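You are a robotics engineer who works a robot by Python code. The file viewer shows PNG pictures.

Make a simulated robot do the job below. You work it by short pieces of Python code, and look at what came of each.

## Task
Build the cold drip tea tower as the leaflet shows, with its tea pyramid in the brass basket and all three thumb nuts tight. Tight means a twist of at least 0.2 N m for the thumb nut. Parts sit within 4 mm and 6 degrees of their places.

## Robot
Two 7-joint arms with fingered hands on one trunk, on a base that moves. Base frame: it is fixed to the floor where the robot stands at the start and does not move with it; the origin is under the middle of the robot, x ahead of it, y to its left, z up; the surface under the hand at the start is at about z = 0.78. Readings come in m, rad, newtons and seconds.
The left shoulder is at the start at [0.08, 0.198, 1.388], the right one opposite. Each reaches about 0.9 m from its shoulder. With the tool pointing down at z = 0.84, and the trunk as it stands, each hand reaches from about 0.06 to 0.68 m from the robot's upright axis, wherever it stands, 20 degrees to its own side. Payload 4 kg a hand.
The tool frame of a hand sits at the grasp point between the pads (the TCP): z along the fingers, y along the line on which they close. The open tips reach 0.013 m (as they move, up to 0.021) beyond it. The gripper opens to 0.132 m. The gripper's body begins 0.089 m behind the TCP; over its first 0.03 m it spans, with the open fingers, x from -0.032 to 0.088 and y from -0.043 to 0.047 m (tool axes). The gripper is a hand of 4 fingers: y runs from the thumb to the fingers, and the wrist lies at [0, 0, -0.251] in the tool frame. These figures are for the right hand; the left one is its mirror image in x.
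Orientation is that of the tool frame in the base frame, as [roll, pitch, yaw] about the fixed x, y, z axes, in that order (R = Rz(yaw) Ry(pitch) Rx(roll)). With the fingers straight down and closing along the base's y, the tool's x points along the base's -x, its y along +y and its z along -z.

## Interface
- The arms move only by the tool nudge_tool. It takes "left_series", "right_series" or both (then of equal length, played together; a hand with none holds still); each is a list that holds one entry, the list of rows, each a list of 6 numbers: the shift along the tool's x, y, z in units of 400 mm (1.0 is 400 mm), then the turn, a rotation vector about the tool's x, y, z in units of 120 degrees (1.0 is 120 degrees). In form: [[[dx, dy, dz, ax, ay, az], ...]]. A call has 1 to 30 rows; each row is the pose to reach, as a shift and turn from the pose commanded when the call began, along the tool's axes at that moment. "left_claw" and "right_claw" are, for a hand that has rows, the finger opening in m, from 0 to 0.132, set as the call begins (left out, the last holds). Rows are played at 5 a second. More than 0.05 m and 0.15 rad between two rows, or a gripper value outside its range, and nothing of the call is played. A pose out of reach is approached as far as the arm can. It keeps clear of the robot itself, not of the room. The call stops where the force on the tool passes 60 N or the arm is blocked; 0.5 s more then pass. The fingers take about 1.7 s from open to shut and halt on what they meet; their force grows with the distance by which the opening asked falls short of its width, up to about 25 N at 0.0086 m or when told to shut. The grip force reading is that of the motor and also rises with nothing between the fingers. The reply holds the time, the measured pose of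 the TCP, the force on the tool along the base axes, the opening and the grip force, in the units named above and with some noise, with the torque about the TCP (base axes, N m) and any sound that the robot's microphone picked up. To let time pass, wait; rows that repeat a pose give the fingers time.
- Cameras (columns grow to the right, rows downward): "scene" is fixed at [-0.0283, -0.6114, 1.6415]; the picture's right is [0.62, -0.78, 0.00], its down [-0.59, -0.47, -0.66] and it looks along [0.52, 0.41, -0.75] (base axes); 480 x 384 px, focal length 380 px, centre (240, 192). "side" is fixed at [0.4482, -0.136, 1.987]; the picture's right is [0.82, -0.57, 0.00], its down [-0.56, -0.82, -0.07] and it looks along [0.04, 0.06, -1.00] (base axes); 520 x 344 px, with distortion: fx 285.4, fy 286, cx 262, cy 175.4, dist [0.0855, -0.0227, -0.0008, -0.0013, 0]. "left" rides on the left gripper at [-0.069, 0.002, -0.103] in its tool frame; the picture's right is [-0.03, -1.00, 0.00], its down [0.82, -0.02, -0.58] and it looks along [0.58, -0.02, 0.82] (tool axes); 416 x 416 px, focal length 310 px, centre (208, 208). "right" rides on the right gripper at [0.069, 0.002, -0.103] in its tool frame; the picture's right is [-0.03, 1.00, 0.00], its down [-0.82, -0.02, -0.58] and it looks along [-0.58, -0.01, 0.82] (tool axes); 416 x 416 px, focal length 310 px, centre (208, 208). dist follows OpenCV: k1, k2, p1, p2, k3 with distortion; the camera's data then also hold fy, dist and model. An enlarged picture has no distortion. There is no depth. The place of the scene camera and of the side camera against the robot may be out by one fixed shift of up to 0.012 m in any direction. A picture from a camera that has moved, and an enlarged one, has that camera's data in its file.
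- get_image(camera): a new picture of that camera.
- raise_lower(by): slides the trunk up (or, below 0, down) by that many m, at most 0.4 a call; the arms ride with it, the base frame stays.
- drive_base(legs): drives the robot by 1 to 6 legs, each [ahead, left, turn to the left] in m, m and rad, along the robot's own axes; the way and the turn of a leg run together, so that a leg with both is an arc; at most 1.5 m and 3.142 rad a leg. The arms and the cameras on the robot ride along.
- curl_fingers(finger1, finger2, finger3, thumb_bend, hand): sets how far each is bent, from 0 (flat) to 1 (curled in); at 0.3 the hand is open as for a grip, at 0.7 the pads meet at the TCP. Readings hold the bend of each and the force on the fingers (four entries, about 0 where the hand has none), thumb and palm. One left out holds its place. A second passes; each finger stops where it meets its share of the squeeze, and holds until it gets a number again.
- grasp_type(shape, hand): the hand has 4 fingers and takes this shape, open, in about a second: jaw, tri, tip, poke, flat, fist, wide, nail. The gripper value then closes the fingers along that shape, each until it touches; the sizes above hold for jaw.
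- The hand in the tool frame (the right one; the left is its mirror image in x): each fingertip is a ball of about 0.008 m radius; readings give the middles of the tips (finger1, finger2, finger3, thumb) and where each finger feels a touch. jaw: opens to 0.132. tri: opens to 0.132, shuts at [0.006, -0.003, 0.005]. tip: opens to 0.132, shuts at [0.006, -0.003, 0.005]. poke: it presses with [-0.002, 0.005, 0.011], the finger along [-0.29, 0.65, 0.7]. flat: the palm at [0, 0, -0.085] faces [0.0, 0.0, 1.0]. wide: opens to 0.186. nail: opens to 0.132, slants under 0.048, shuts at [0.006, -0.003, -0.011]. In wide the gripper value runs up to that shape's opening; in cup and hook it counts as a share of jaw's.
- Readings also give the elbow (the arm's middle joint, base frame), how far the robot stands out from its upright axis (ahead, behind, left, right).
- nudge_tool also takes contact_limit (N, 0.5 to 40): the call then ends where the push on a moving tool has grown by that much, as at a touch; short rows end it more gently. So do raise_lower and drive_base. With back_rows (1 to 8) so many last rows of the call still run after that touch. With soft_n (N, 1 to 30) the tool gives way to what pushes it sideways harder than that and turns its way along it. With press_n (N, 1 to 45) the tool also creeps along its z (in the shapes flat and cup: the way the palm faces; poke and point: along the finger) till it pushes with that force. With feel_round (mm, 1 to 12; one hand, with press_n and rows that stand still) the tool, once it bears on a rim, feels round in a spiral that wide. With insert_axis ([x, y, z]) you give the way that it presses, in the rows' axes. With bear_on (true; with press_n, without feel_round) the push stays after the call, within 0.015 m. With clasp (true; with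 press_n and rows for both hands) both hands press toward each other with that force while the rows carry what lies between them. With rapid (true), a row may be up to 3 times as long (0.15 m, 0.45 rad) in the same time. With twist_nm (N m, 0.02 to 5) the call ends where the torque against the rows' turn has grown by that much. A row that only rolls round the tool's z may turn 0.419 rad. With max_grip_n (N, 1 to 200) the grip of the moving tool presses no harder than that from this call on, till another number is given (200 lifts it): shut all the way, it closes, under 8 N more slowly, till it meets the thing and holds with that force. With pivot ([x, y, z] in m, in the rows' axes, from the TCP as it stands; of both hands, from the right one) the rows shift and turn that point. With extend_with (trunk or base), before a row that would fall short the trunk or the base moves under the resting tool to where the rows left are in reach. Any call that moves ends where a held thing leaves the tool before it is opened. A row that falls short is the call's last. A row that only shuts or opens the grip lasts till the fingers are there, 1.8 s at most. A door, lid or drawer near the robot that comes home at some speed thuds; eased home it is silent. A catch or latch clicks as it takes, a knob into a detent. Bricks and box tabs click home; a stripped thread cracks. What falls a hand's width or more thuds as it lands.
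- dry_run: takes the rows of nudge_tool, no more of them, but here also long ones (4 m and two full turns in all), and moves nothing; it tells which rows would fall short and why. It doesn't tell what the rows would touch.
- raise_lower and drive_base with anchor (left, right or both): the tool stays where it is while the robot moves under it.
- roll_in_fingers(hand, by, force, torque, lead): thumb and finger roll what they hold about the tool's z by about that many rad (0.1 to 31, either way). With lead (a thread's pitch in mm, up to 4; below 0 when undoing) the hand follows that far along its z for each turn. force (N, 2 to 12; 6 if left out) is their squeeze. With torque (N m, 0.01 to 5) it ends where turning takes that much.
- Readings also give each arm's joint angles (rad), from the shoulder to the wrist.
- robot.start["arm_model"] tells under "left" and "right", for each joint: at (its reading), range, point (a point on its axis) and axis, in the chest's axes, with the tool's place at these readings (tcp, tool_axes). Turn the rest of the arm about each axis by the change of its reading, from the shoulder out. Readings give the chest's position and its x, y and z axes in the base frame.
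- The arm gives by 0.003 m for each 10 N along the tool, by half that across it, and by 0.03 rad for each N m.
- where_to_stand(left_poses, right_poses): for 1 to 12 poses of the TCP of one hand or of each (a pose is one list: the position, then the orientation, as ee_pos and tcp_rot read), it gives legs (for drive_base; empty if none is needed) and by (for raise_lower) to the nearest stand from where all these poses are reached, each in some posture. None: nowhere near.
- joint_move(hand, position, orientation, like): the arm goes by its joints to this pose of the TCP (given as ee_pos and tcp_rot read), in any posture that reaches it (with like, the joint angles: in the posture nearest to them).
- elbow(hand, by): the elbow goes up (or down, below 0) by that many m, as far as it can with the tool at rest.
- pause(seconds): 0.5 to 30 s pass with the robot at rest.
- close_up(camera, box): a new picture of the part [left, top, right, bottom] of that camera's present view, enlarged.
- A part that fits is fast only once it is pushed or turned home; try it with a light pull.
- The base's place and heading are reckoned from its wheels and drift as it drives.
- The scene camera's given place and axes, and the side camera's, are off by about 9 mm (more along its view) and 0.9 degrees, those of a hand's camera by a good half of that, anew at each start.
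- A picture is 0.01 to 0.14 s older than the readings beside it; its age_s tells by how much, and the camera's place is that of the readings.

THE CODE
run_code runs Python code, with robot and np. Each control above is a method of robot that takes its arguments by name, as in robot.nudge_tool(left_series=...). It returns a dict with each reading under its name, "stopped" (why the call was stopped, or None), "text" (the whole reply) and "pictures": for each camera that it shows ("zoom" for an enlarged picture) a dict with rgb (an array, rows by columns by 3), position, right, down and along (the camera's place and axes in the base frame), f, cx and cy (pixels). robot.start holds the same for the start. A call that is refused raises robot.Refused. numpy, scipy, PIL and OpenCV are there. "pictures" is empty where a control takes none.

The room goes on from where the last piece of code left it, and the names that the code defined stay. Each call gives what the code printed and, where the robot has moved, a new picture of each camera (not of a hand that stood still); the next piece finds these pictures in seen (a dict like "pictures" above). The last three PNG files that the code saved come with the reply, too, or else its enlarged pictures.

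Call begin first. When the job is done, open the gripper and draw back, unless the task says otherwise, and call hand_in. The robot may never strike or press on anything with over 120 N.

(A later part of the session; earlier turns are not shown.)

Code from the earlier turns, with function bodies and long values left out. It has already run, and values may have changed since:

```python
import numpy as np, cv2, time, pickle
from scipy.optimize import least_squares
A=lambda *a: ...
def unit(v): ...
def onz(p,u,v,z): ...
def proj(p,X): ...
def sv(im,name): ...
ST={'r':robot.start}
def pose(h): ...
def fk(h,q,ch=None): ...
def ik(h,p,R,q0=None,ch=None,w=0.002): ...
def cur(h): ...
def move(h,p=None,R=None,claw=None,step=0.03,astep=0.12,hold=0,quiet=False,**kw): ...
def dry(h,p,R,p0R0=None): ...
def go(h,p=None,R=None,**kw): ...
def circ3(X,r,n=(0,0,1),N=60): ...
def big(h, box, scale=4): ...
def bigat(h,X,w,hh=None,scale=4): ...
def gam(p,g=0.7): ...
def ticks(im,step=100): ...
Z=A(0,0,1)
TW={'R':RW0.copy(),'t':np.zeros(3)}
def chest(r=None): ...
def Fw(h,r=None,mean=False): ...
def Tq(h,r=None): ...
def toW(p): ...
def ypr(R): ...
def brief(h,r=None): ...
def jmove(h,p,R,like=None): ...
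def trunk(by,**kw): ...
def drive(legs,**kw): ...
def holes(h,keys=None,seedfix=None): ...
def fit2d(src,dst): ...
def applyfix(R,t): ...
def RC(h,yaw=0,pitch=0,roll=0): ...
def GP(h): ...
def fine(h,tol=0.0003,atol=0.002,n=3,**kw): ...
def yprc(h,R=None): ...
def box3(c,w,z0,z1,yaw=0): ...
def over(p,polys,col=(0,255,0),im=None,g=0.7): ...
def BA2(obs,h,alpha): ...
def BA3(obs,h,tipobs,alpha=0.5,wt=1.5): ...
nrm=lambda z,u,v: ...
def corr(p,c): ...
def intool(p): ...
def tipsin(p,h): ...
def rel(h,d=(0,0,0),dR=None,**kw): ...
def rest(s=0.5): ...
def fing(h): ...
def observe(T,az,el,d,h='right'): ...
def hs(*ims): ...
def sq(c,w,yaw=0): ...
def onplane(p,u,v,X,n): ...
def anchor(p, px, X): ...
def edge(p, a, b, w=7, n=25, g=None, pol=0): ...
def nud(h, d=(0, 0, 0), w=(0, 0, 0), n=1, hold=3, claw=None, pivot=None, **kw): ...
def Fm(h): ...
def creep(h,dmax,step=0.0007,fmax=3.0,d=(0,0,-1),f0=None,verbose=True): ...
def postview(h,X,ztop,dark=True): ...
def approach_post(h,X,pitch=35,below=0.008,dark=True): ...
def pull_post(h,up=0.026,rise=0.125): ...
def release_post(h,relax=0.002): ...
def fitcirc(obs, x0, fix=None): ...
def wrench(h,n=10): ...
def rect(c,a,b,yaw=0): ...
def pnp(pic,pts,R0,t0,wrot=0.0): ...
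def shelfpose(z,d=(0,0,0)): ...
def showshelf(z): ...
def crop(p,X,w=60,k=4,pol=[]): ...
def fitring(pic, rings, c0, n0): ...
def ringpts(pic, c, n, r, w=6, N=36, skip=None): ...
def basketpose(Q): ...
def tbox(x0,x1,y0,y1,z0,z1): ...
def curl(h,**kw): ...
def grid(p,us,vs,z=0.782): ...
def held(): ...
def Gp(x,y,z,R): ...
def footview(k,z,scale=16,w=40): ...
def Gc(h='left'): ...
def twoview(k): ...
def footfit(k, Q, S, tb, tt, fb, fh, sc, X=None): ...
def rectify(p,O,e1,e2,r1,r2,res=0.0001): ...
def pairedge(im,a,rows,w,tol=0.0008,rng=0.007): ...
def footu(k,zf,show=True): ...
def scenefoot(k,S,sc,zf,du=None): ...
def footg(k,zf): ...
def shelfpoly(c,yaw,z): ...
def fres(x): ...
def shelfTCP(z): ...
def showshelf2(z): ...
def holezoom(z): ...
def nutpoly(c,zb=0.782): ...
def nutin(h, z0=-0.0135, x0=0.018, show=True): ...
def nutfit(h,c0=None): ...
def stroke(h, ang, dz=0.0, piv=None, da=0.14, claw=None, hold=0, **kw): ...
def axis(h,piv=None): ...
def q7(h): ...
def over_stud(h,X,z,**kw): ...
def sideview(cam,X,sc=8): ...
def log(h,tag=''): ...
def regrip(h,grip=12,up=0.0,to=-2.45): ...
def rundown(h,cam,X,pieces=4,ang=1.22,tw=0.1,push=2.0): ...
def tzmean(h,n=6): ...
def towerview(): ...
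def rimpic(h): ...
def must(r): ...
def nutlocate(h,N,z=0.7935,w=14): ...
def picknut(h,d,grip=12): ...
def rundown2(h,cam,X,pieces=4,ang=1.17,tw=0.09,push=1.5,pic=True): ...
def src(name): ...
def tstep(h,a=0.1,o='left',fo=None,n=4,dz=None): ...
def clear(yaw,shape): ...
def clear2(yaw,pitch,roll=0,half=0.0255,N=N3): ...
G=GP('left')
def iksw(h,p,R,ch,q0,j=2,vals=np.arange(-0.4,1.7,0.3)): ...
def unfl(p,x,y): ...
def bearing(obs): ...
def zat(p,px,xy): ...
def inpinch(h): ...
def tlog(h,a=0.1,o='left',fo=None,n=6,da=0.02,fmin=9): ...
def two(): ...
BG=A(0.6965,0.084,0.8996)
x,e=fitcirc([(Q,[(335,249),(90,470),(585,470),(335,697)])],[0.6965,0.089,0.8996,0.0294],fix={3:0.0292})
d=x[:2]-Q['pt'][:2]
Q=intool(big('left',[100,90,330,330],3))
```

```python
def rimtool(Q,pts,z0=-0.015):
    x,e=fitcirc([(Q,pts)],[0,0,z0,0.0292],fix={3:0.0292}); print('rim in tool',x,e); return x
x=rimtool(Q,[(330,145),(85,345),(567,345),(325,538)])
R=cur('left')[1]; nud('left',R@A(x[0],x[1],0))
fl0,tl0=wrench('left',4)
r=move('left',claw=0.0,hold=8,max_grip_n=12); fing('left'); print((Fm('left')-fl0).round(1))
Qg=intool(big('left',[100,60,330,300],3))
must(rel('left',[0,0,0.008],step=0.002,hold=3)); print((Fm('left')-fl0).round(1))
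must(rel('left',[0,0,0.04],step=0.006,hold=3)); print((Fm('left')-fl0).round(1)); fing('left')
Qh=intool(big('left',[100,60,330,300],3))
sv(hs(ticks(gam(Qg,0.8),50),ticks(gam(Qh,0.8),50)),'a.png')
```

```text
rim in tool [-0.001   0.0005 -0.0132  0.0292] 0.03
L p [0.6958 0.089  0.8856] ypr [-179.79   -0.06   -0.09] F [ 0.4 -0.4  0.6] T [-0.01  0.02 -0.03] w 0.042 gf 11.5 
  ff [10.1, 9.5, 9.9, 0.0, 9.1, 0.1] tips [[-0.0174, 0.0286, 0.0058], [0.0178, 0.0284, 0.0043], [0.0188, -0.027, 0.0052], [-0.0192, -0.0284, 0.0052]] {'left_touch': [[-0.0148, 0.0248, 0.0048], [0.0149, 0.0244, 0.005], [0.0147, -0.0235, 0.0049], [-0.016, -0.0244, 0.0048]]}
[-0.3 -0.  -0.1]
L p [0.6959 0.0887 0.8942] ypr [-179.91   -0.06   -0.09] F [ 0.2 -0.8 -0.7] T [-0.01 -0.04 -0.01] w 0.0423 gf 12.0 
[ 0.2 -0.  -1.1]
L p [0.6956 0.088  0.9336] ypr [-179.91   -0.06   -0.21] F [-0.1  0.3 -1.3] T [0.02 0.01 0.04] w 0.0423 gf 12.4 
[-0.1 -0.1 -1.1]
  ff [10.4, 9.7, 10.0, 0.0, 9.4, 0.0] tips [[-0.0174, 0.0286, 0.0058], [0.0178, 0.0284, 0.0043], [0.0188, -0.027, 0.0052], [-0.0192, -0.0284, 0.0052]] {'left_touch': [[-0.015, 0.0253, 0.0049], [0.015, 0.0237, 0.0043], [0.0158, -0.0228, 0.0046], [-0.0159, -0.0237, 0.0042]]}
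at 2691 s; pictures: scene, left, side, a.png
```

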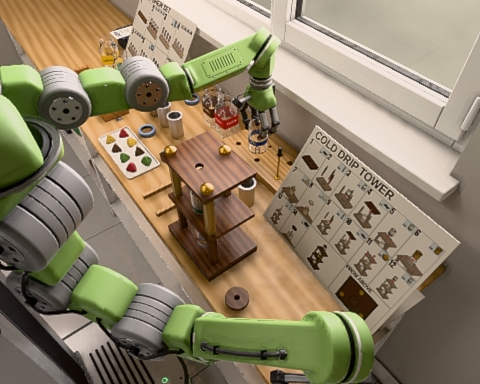

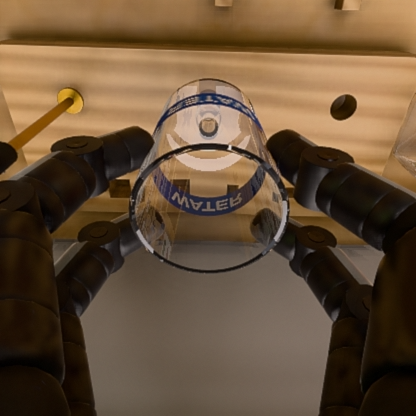

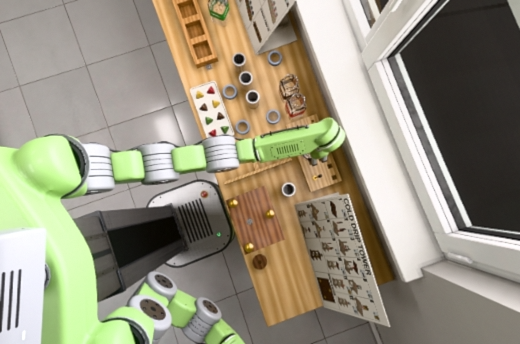

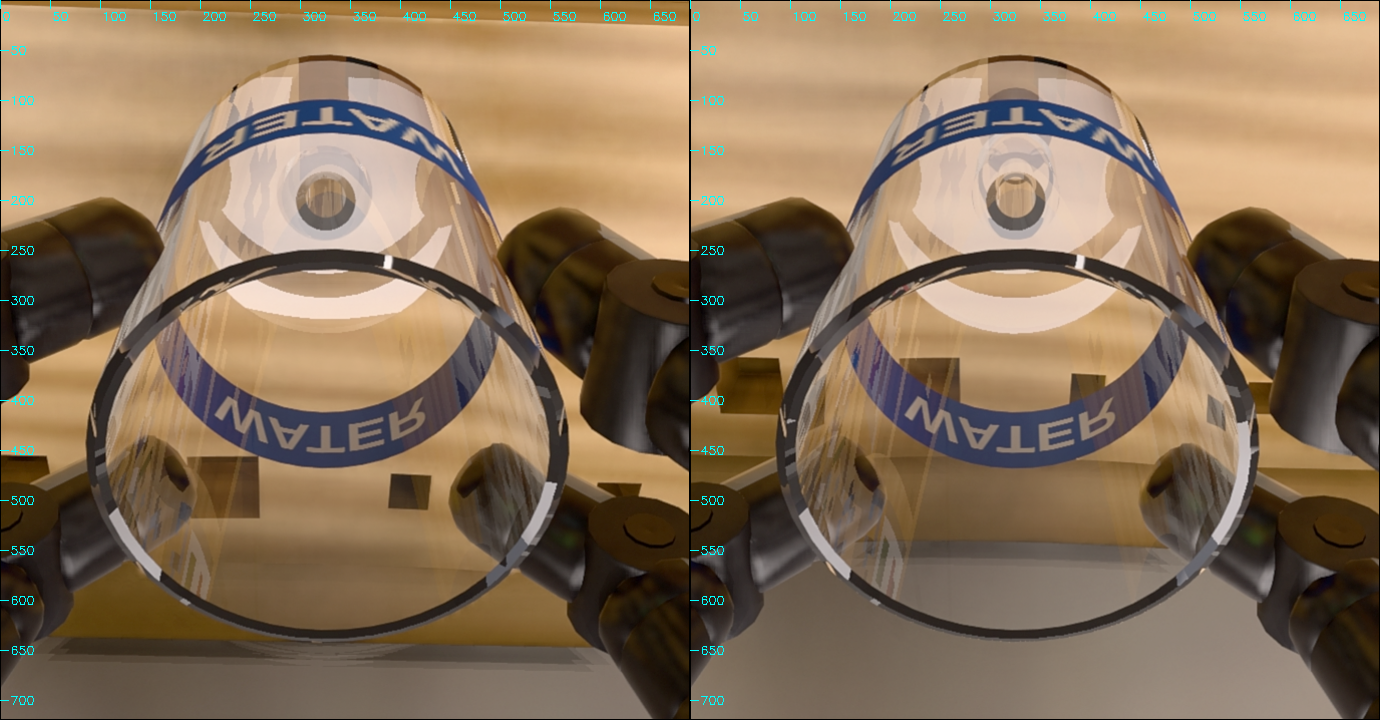

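```python
go('left',A(0.66,0.11,0.99),step=0.02)
go('left',A(0.59,0.17,1.03),step=0.02)
s1=bigat('scene',A(0.59,0.17,0.97),60,70,9)
must(trunk(1.43-chest()[0][2])); brief('left')
must(drive([[-0.17,0,0]])); brief('left'); brief('right'); fing('left')
sv(ticks(gam(s1,0.8),50),'a.png')
```

```text
L p [0.6603 0.1095 0.9913] ypr [-179.91   -0.06   -0.09] F [-1.3  0.2 -1.4] T [-0.01  0.03  0.  ] w 0.0423 gf 11.8 
L p [0.5901 0.1697 1.0293] ypr [-179.91   -0.06   -0.09] F [ 0.7 -0.3 -1.8] T [0.   0.02 0.02] w 0.042 gf 12.1 
chest [ 0.0074 -0.0056  1.4283] None
L p [0.5908 0.1709 1.1739] ypr [-179.91   -0.06   -0.09] F [ 0.2 -0.4 -0.3] T [-0.02 -0.01  0.02] w 0.042 gf 12.3 
odo [-0.1597, 0.0324, -0.227] None
L p [0.4191 0.1708 1.1752] ypr [-179.51   -0.06   -0.09] F [-0.   0.2 -1. ] T [ 0.01  0.   -0.01] w 0.042 gf 11.8 
R p [ 0.1795 -0.5576  1.0765] ypr [-39.13  10.14   0.15] F [ 0.8 -0.1 -0.4] T [-0.02  0.01  0.03] w 0.0201 gf 0.1 
  ff [12.3, 10.6, 11.5, 0.0, 10.8, 0.0] tips [[-0.0174, 0.0286, 0.0058], [0.0178, 0.0284, 0.0043], [0.0188, -0.027, 0.0052], [-0.0192, -0.0284, 0.0052]] {'left_touch': [[-0.0144, 0.0235, 0.005], [0.0163, 0.0226, 0.0048], [0.0154, -0.0229, 0.0055], [-0.0164, -0.0237, 0.0049]]}
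at 2700 s; pictures: scene, right, left, side, a.png
```

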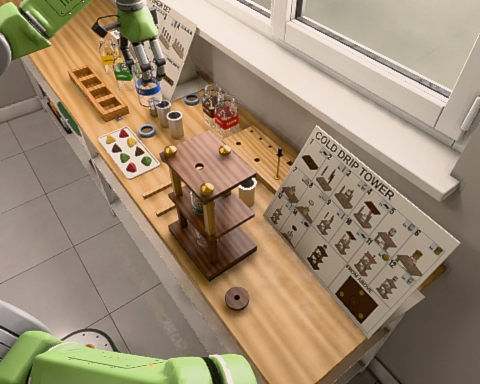

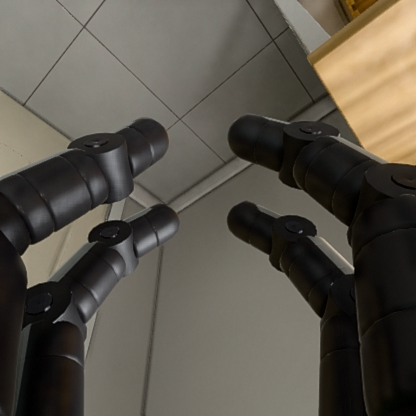

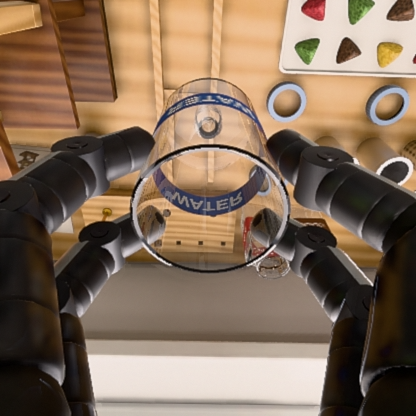

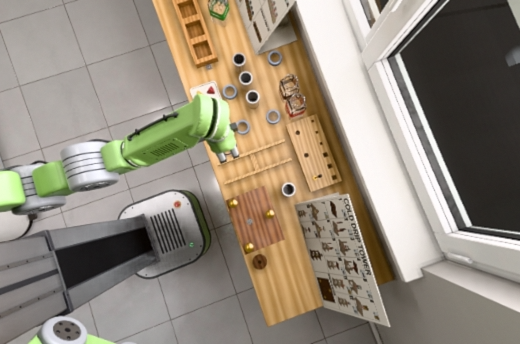

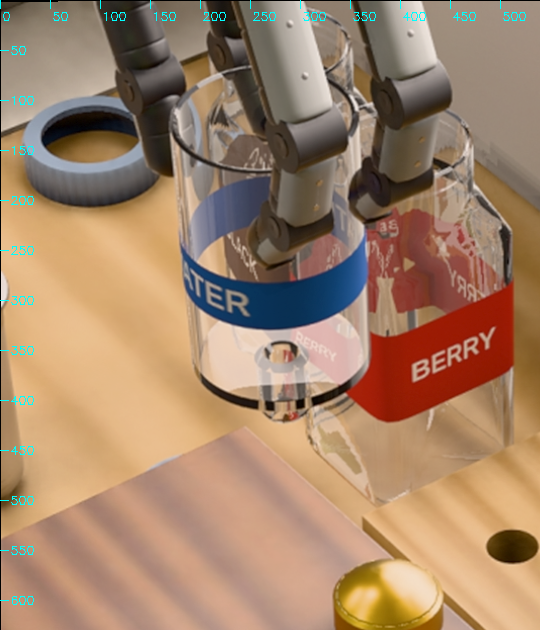

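```python
HOLE=A(0.4005,-0.0737)
p,R=observe(A(*HOLE,1.095),42,12,0.31,'right'); print(p)
go('right',A(0.26,-0.38,1.12),RC('right',10,30),step=0.03,claw=0.05)
go('right',p,R,step=0.025); print(np.round(ST['r']['right_joint angles'],2),TW['R']@A(ST['r']['right_elbow'])+TW['t'])
go('left',A(0.42,0.15,1.215),RC('left',0,0),step=0.02)
go('left',A(0.402,-0.0737,1.21),RC('left',0,0),step=0.02)
b=bigat('right',A(*HOLE,1.11),110,130,6); a=big('left',[150,50,270,180],6)
sv(hs(ticks(gam(a,0.8),50),ticks(gam(b,0.8)[::-1,::-1].copy(),50)),'a.png')
```

```text
[ 0.2639 -0.1936  1.1303]
R p [ 0.2624 -0.3811  1.1203] ypr [ 9.74 29.74  0.26] F [ 0.2 -1.  -0.4] T [ 0.02 -0.03 -0.04] w 0.0497 gf 0.1 
R p [ 0.2673 -0.1912  1.1291] ypr [41.89 42.46  0.09] F [-0.5  0.5  0.6] T [-0.    0.02  0.  ] w 0.0497 gf 0.0 
[ 0.46 -0.53  0.87  2.05  2.88  2.52 -0.16] [-0.0748 -0.2056  1.1152]
L p [0.419  0.1509 1.2154] ypr [179.98  -0.    -0.21] F [-0.3 -0.6 -0.7] T [-0.    0.04  0.01] w 0.042 gf 11.5 
L p [ 0.4033 -0.073   1.2113] ypr [179.98  -0.    -0.21] F [ 0.4  0.1 -0.4] T [0.02 0.01 0.03] w 0.0416 gf 12.0
at 2709 s; pictures: scene, right, left, side, a.png
```

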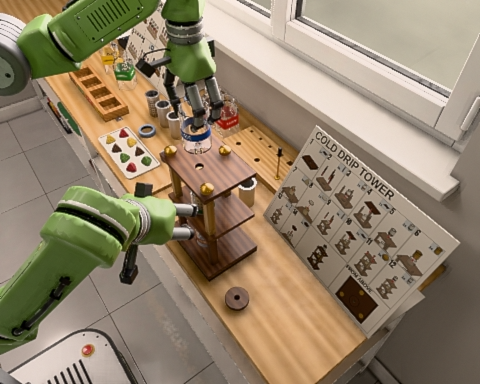

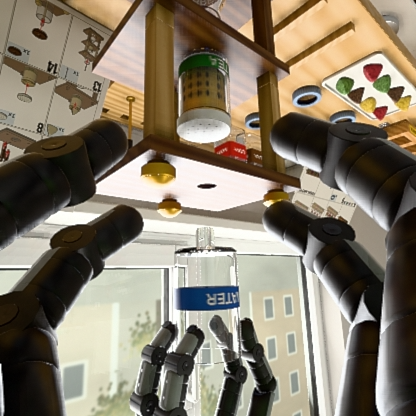

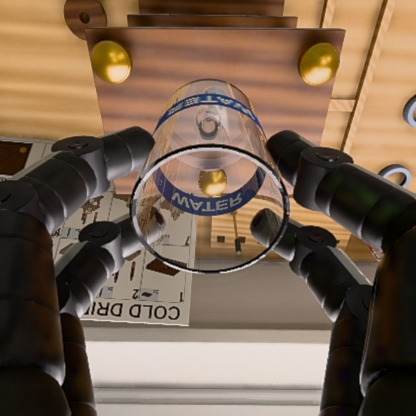

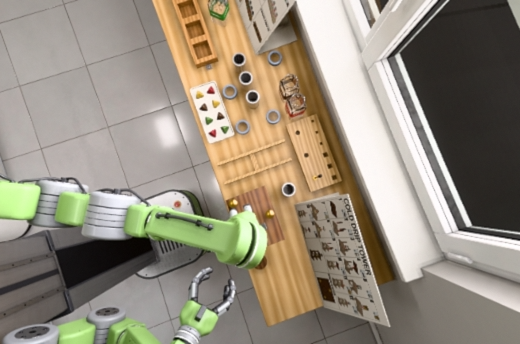

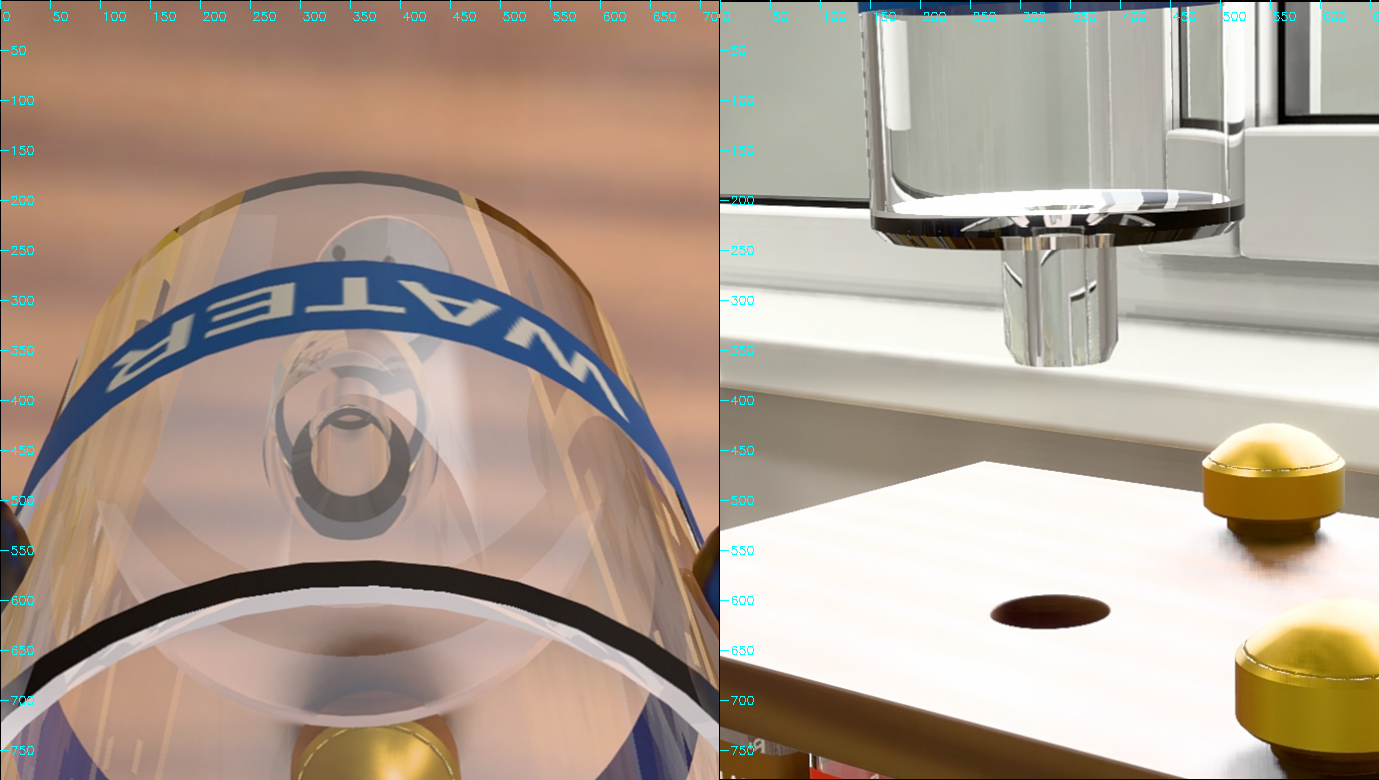

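```python
must(rel('left',[-0.001,0.002,-0.034],step=0.008,hold=2))
def three():
    b=bigat('right',A(*HOLE,1.085),70,60,8); a=big('left',[40,20,380,200],2); s=bigat('scene',A(*HOLE,1.085),40,40,12)
    sv(hs(ticks(gam(b,0.9)[::-1,::-1].copy(),50),ticks(gam(s,0.8),50),ticks(gam(a,0.8),50)),'a.png'); return a,b,s
a,b,s=three()
```

```text
L p [ 0.4013 -0.0726  1.1765] ypr [179.98  -0.    -0.21] F [ 0.7 -0.3 -1.4] T [0.01 0.   0.02] w 0.0416 gf 11.9
at 2710 s; pictures: scene, left, side, a.png
```

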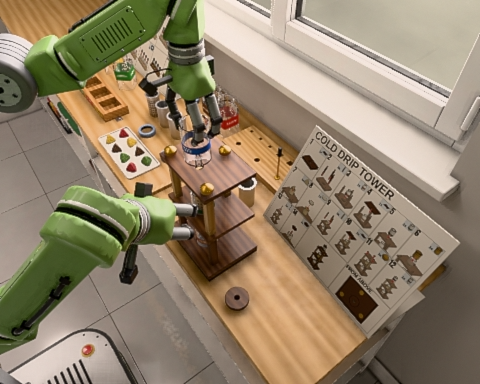

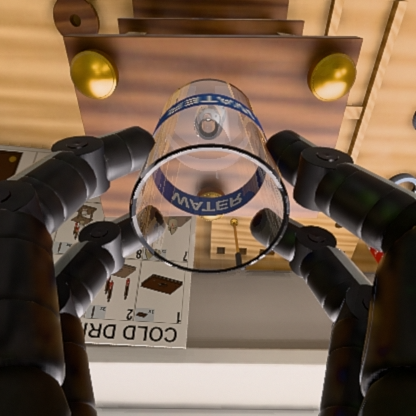

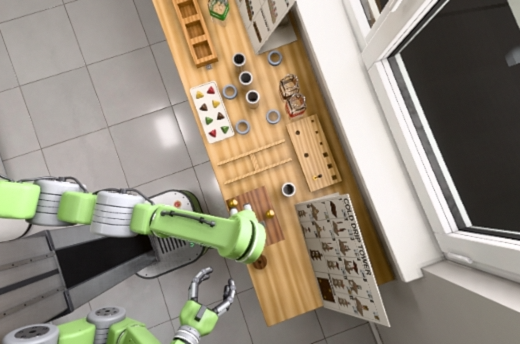

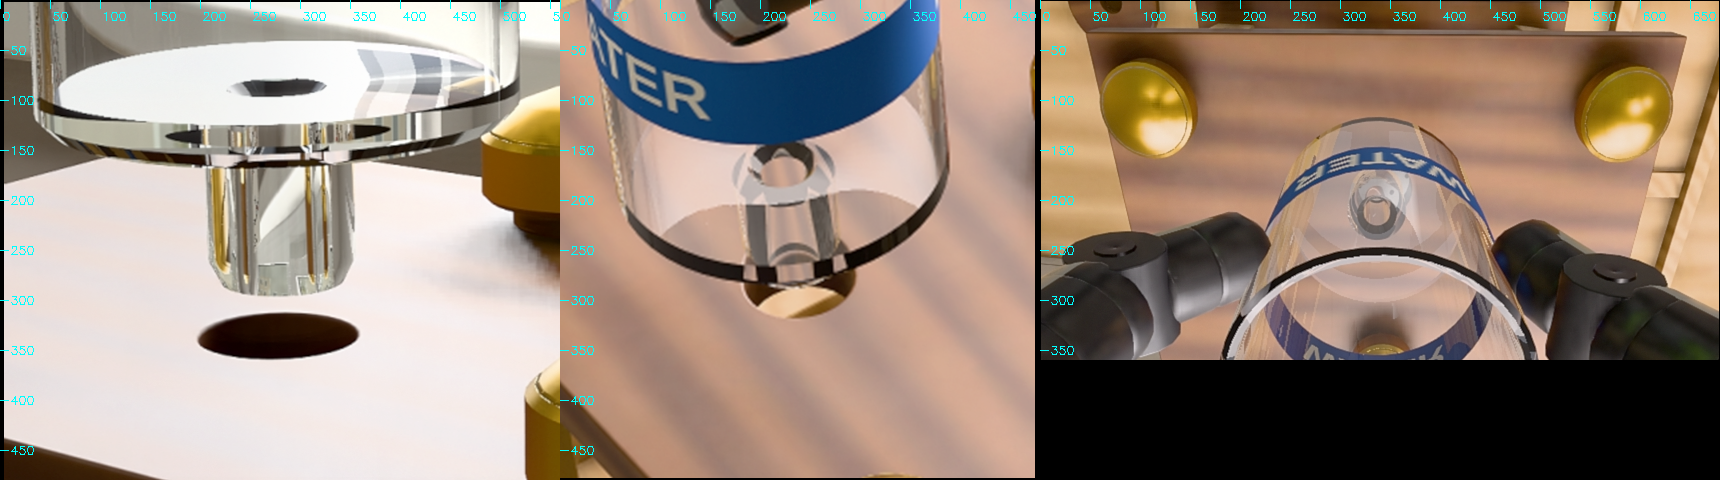

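```python
def nutc(Q,N,z=1.0855):
    c=A(N[0],N[1],z); 
    for ww in (14,5):
        cc=proj(Q,c); pts=ringpts(Q,c,Z,0.0135,w=ww,N=48)
        f=lambda x:np.array([np.linalg.norm(onz(Q,*q,z)[:2]-x)-0.0135 for q in pts])*1000
        s_=least_squares(f,c[:2],loss='cauchy',f_scale=0.3,x_scale=0.001); c=A(*s_.x,z)
    return c
fr=onz(a,110,110,1.0855); fl=onz(a,584,111,1.0855); fr=nutc(a,fr); fl=nutc(a,fl); print(fr,fl,np.linalg.norm(fr-fl))
e1=unit(fl-fr); e0=A(e1[1],-e1[0],0); Hc=(fr+fl)/2+e0*0.0283; print('hole',Hc)
zb=a['pt'][2]-0.078+0.004; g=onz(a,337,213,zb); print('glass hole',g,'tcp',a['pt'])
im=over(a,[circ3(fr,0.0135,Z),circ3(fl,0.0135,Z),circ3(A(a['pt'][0],a['pt'][1],a['pt'][2]-0.078),0.0292,Z),circ3(A(a['pt'][0],a['pt'][1],zb),0.0058,Z)],g=0.8); sv(cv2.resize(im,None,fx=2,fy=2),'a.png')
```

```text
[ 0.3766 -0.1426  1.0855] [0.3736 0.0007 1.0855] 0.1434285133903524
hole [ 0.4034 -0.0703  1.0855]
glass hole [ 0.3993 -0.0732  1.1024] tcp [ 0.401  -0.0727  1.1764]
at 2710 s; pictures: a.png
```

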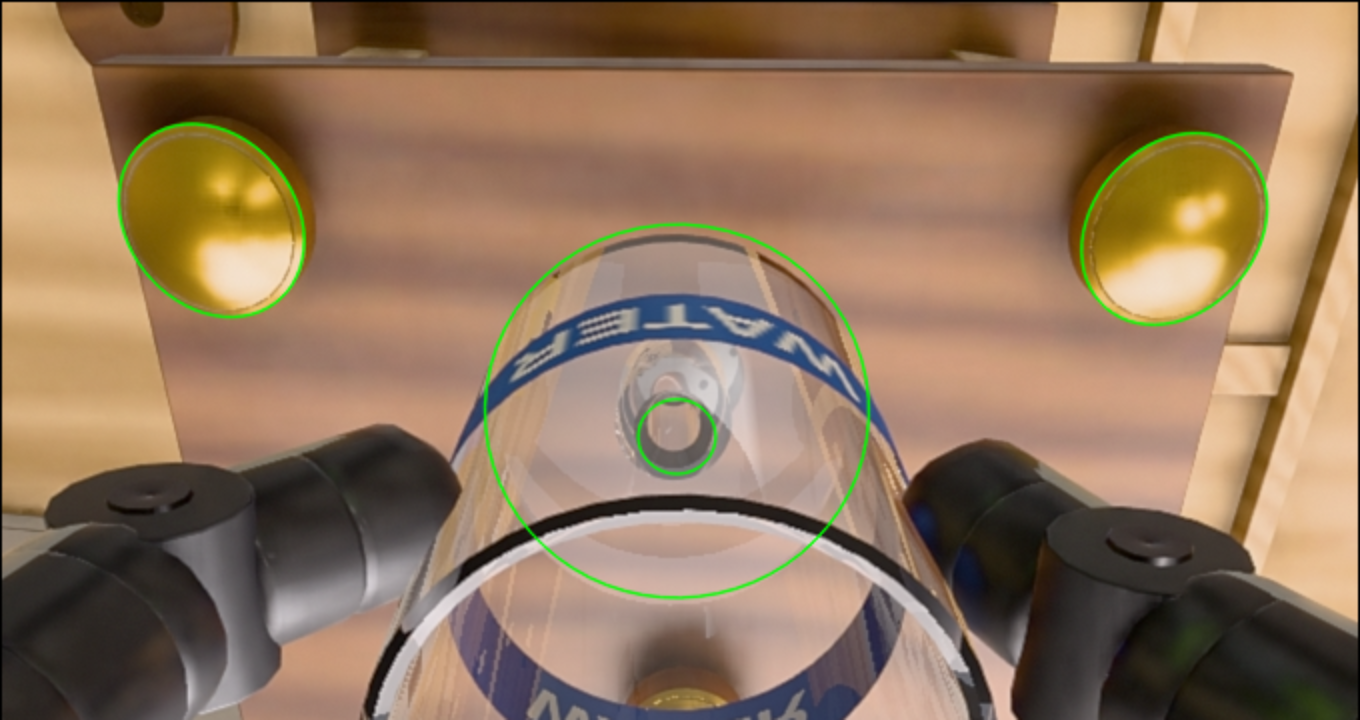

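```python
nud('left',[0.0022,0.0027,-0.003],n=3); ffl,_=wrench('left',3)
s_,F=creep('left',0.010,0.001,0.9,f0=ffl); a,b,s=three()
```

```text
creep [(1.0, [0.1, 0.3, 0.0]), (2.0, [0.2, 0.3, 0.2]), (3.0, [0.1, 0.3, 0.0]), (4.0, [0.3, 0.2, 0.1]), (5.0, [0.2, 0.2, 0.0]), (6.0, [0.6, 0.3, 0.1]), (7.0, [0.8, -0.6, -0.1]), (8.0, [0.4, -0.1, 0.2]), (9.0, [-0.1, 0.2, 0.3]), (10.0, [0.3, 0.1, -0.0])]
at 2726 s; pictures: scene, left, side, a.png
```

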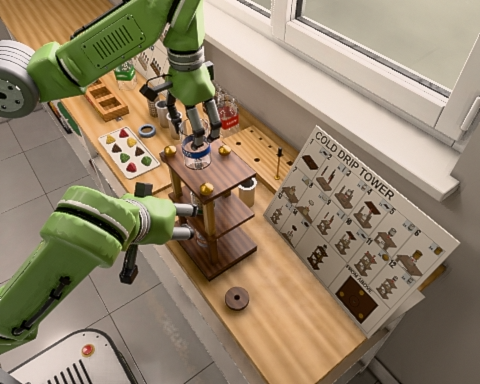

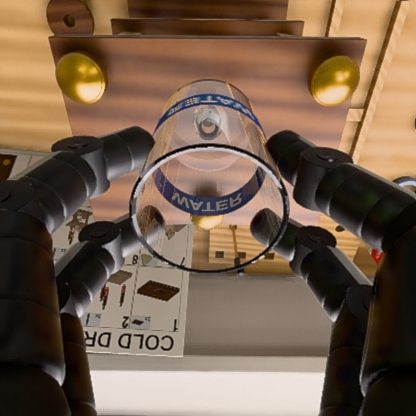

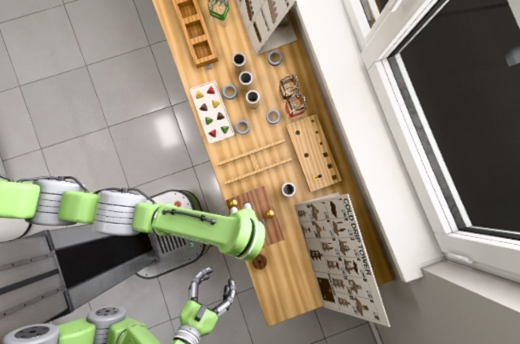

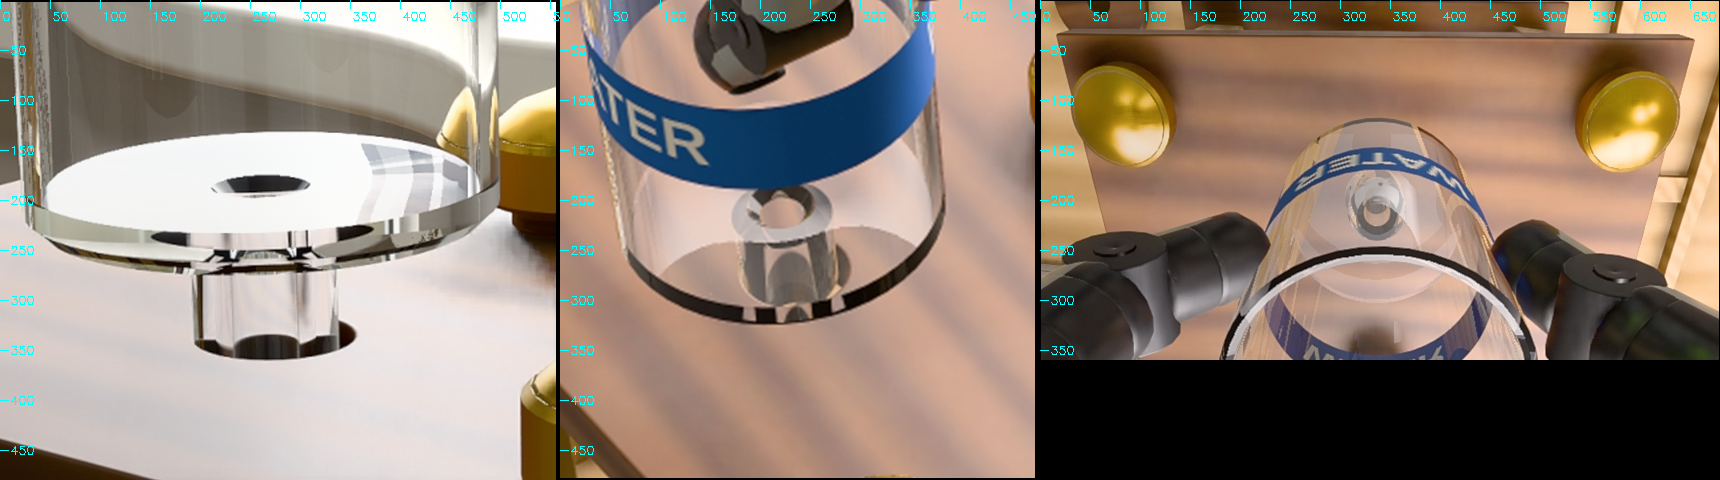

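```python
nud('left',[0.0008,-0.0009,0])
s_,F=creep('left',0.018,0.001,1.2,f0=ffl); a,b,s=three(); brief('left')
```

```text
creep [(1.0, [-0.1, -0.1, 0.1]), (2.0, [0.4, 0.5, -0.1]), (3.0, [0.2, 0.4, -0.0]), (4.0, [0.3, -0.0, -0.2]), (5.0, [0.4, 0.4, -0.1]), (6.0, [0.5, 0.4, -0.1]), (7.0, [0.1, 0.2, -0.3]), (8.0, [-0.1, 0.4, 0.2]), (9.0, [-0.2, 0.5, 0.1]), (10.0, [0.2, 0.1, 0.2]), (11.0, [0.4, 0.0, -0.0]), (12.0, [0.5, -0.1, -0.3]), (13.0, [0.1, 0.4, -0.1]), (14.0, [0.3, 0.2, 0.2]), (15.0, [-0.0, 0.4, 0.3]), (16.0, [0.8, 0.4, 2.3])] 
L p [ 0.4027 -0.0707  1.1493] ypr [179.98  -0.    -0.21] F [ 1.  -0.2  0.7] T [ 0.    0.03 -0.01] w 0.0415 gf 12.0
at 2741 s; pictures: scene, left, side, a.png
```

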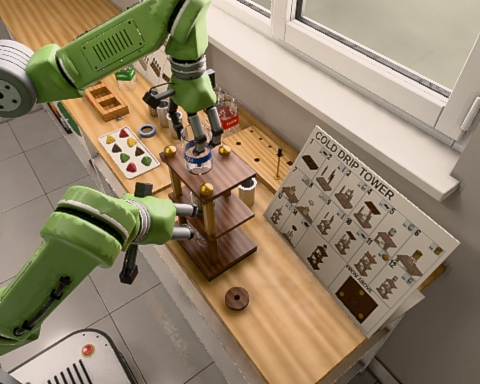

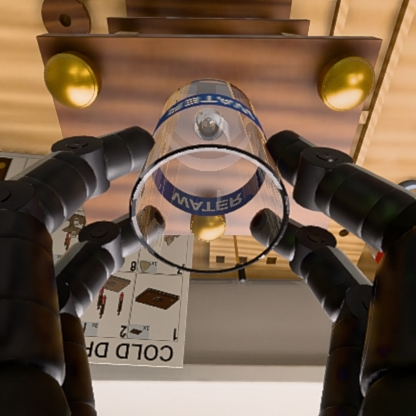

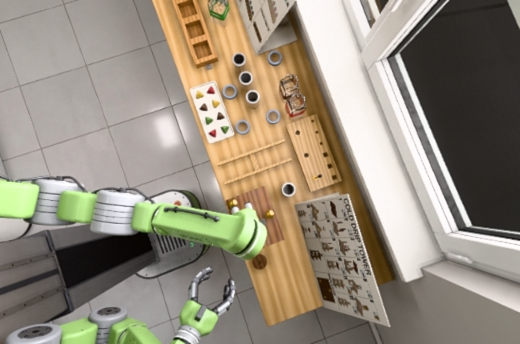

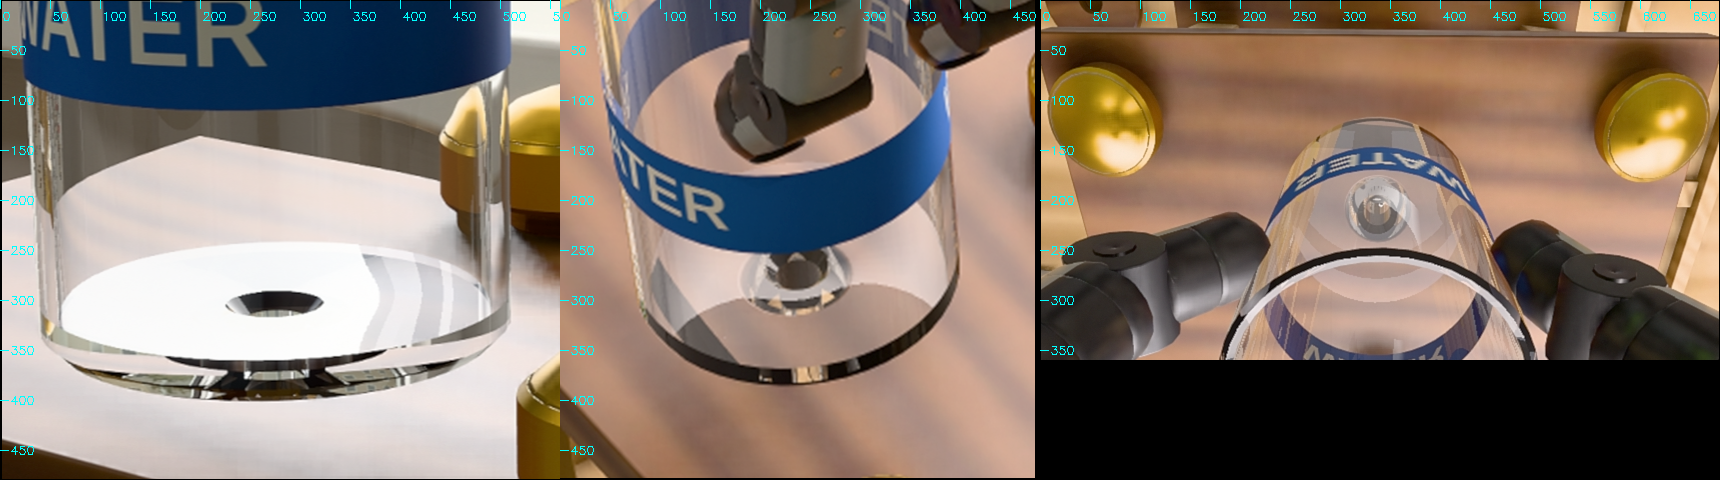

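```python
nud('left',[0,0,0.0002],claw=0.068,hold=7); fing('left')
must(rel('left',[0,0,0.055],step=0.008)); assert pose('left')[0][2]>1.2
Qb=big('left',[140,20,280,200],5); b=bigat('right',A(*HOLE,1.12),90,130,6)
sv(hs(ticks(gam(Qb,0.8),50),ticks(gam(b,0.8)[::-1,::-1].copy(),50)),'a.png')
```

```text
ff [0.1, 0.0, 0.0, 0.0, 0.0, 0.0] tips [[-0.018, 0.0426, 0.0059], [0.0179, 0.0418, 0.0051], [0.0174, -0.0416, 0.0055], [-0.0195, -0.0418, 0.0048]] {'left_touch': [[-0.0159, 0.0245, 0.0047], [0.0162, 0.024, 0.004], [0.016, -0.0235, 0.0052], [-0.0167, -0.0237, 0.0046]]}
L p [ 0.4033 -0.0712  1.2012] ypr [179.98  -0.    -0.09] F [-0.7 -0.1  0.3] T [-0.02 -0.04 -0.02] w 0.0678 gf 0.1
at 2746 s; pictures: scene, left, side, a.png
```

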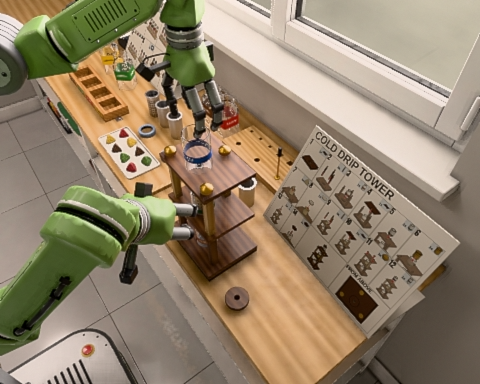

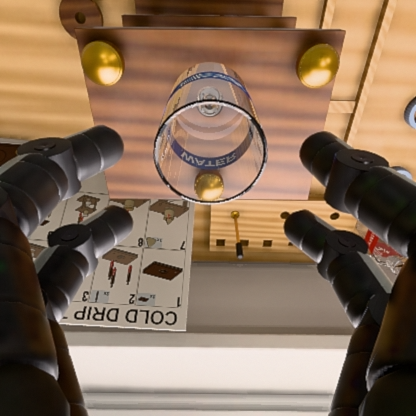

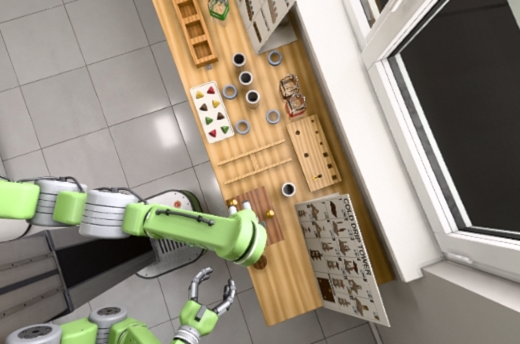

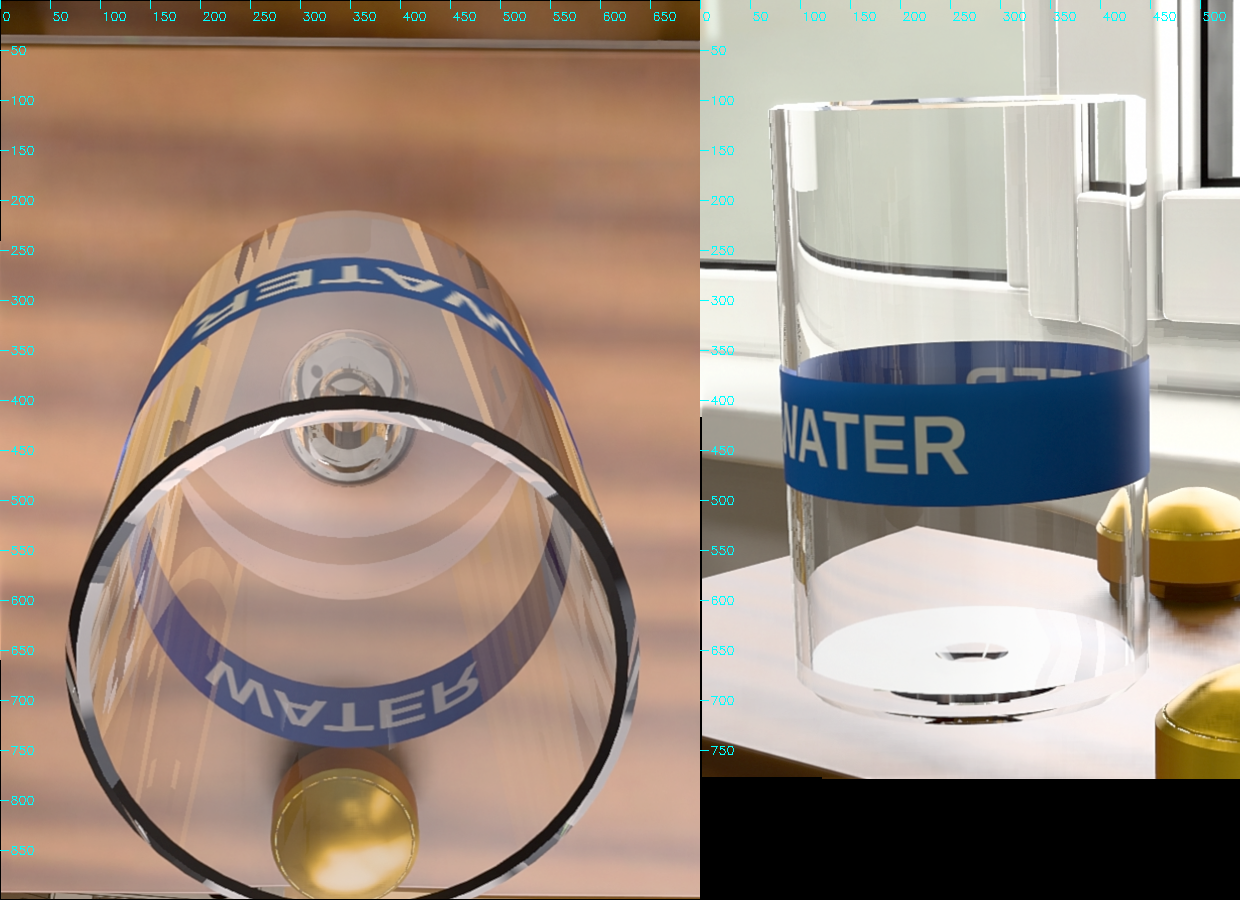

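```python
go('left',A(0.41,0.08,1.205),step=0.025)
go('left',A(0.42,0.19,1.12),RC('left',0,10),step=0.025,claw=0.03)
go('right',A(0.25,-0.36,1.12),RC('right',10,25),step=0.03,claw=0.02)
go('right',A(0.175,-0.557,1.08),RC('right',-40,10),step=0.03)
must(drive([[0.17,0,0]])); brief('left'); brief('right')
must(trunk(1.30-chest()[0][2])); brief('left'); brief('right')
RN=RC('left',0,10); ND=A(0.695,-0.013)
c,Rc=chest(); q0=A(ST['r']['left_joint angles'])
for z in (0.97,0.918):
    q,e=ik('left',A(*ND,z)-RN@G,RN,q0=q0,w=0.001); print(z,q.round(2),round(e,4)); print(fk('left',q)[2][3:].round(3))
print(dry('left',A(*ND,0.97)-RN@G,RN)[:100]); print(dry('left',A(*ND,0.918)-RN@G,RN)[:100])
```

```text
L p [0.4088 0.0806 1.207 ] ypr [179.98  -0.    -0.09] F [ 0.6 -0.4  0.2] T [ 0.   -0.02  0.02] w 0.0678 gf 0.0 
L p [0.4194 0.19   1.1194] ypr [179.86 -10.14   0.03] F [-0.3 -0.6 -0.7] T [ 0.02  0.01 -0.01] w 0.0294 gf 0.1 
R p [ 0.25   -0.3627  1.1189] ypr [ 9.91 25.5   0.21] F [ 0.3 -0.   0.4] T [-0.02  0.   -0.01] w 0.0195 gf 0.1 
R p [ 0.1737 -0.5601  1.077 ] ypr [-39.99   9.97   0.21] F [-0.1  0.7  0.5] T [-0.    0.01  0.04] w 0.0195 gf 0.2 
odo [-0.0017, -0.0048, -0.223] None
L p [0.5899 0.1939 1.1225] ypr [179.98  -9.97  -0.15] F [-0.7 -0.1  1.1] T [-0.03  0.    0.03] w 0.0296 gf 0.0 
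R p [ 0.3478 -0.5557  1.0795] ypr [-39.76  10.08  -0.03] F [ 1.  -0.  -0.3] T [-0.02 -0.    0.03] w 0.0195 gf 0.1 
chest [ 0.0054 -0.0055  1.3021] None
L p [0.5869 0.1932 0.9905] ypr [179.98 -10.08  -0.15] F [ 0.9 -0.1  0.2] T [ 0.02 -0.   -0.01] w 0.0296 gf 0.0 
R p [ 0.3439 -0.5555  0.9494] ypr [-39.76  10.2    0.09] F [-1.   0.8  0.2] T [-0.03 -0.05  0.02] w 0.0195 gf 0.1 
0.97 [-0.36  1.06  0.26  0.42  2.47  1.91  1.29] 0.0
[[ 0.379  0.089  1.212]
 [ 0.475  0.055  1.192]
 [ 0.668 -0.013  1.226]
 [ 0.68  -0.013  1.157]]
0.918 [-0.36  1.09  0.13  0.39  2.55  1.73  1.38] 0.0001
[[ 0.379  0.089  1.199]
 [ 0.472  0.056  1.167]
 [ 0.668 -0.013  1.174]
 [ 0.68  -0.013  1.105]]
every row is in reach
left fingertips at the last pose, as now bent (base frame): [[0.666, -0.205, 0
every row is in reach
left fingertips at the last pose, as now bent (base frame): [[0.666, -0.205, 0
at 2758 s; pictures: scene, right, left, side
```

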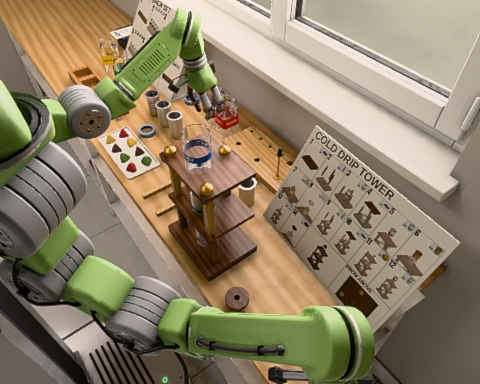

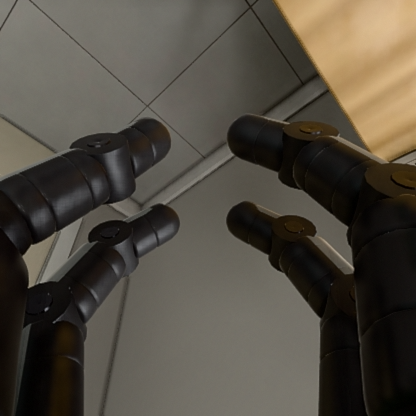

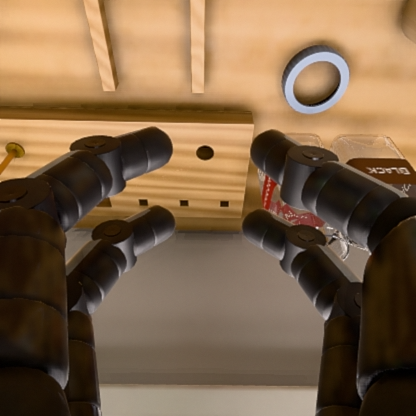

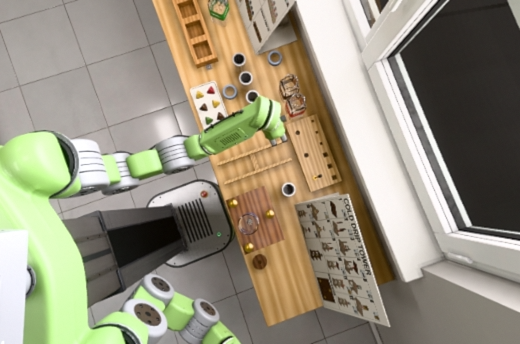

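```python
go('left',A(0.66,0.07,0.985)-RN@G,RN,step=0.02)
go('left',A(*ND,0.965)-RN@G,RN,step=0.012)
print(fk('left',A(ST['r']['left_joint angles']))[2][2:].round(3))
Q=big('left',[150,30,270,230],4); s=bigat('scene',A(*ND,0.90),60,80,10)
sv(hs(ticks(over(Q,[circ3(A(*ND,0.93),0.006,Z),circ3(A(*ND,0.81),0.009,Z)],g=0.7),50),ticks(gam(s,0.8),50)),'a.png')
```

```text
L p [0.6798 0.0708 0.9913] ypr [179.98 -10.08  -0.26] F [-0.2 -0.3 -0.5] T [-0.04 -0.   -0.01] w 0.0296 gf 0.1 
L p [ 0.7121 -0.0119  0.9736] ypr [179.98 -10.08  -0.26] F [-0.1  0.1  0.3] T [-0.04 -0.02 -0.02] w 0.0296 gf 0.1 
[[ 0.216  0.146  1.216]
 [ 0.378  0.089  1.205]
 [ 0.474  0.055  1.185]
 [ 0.667 -0.013  1.22 ]
 [ 0.679 -0.012  1.151]]
at 2764 s; pictures: scene, left, side, a.png
```

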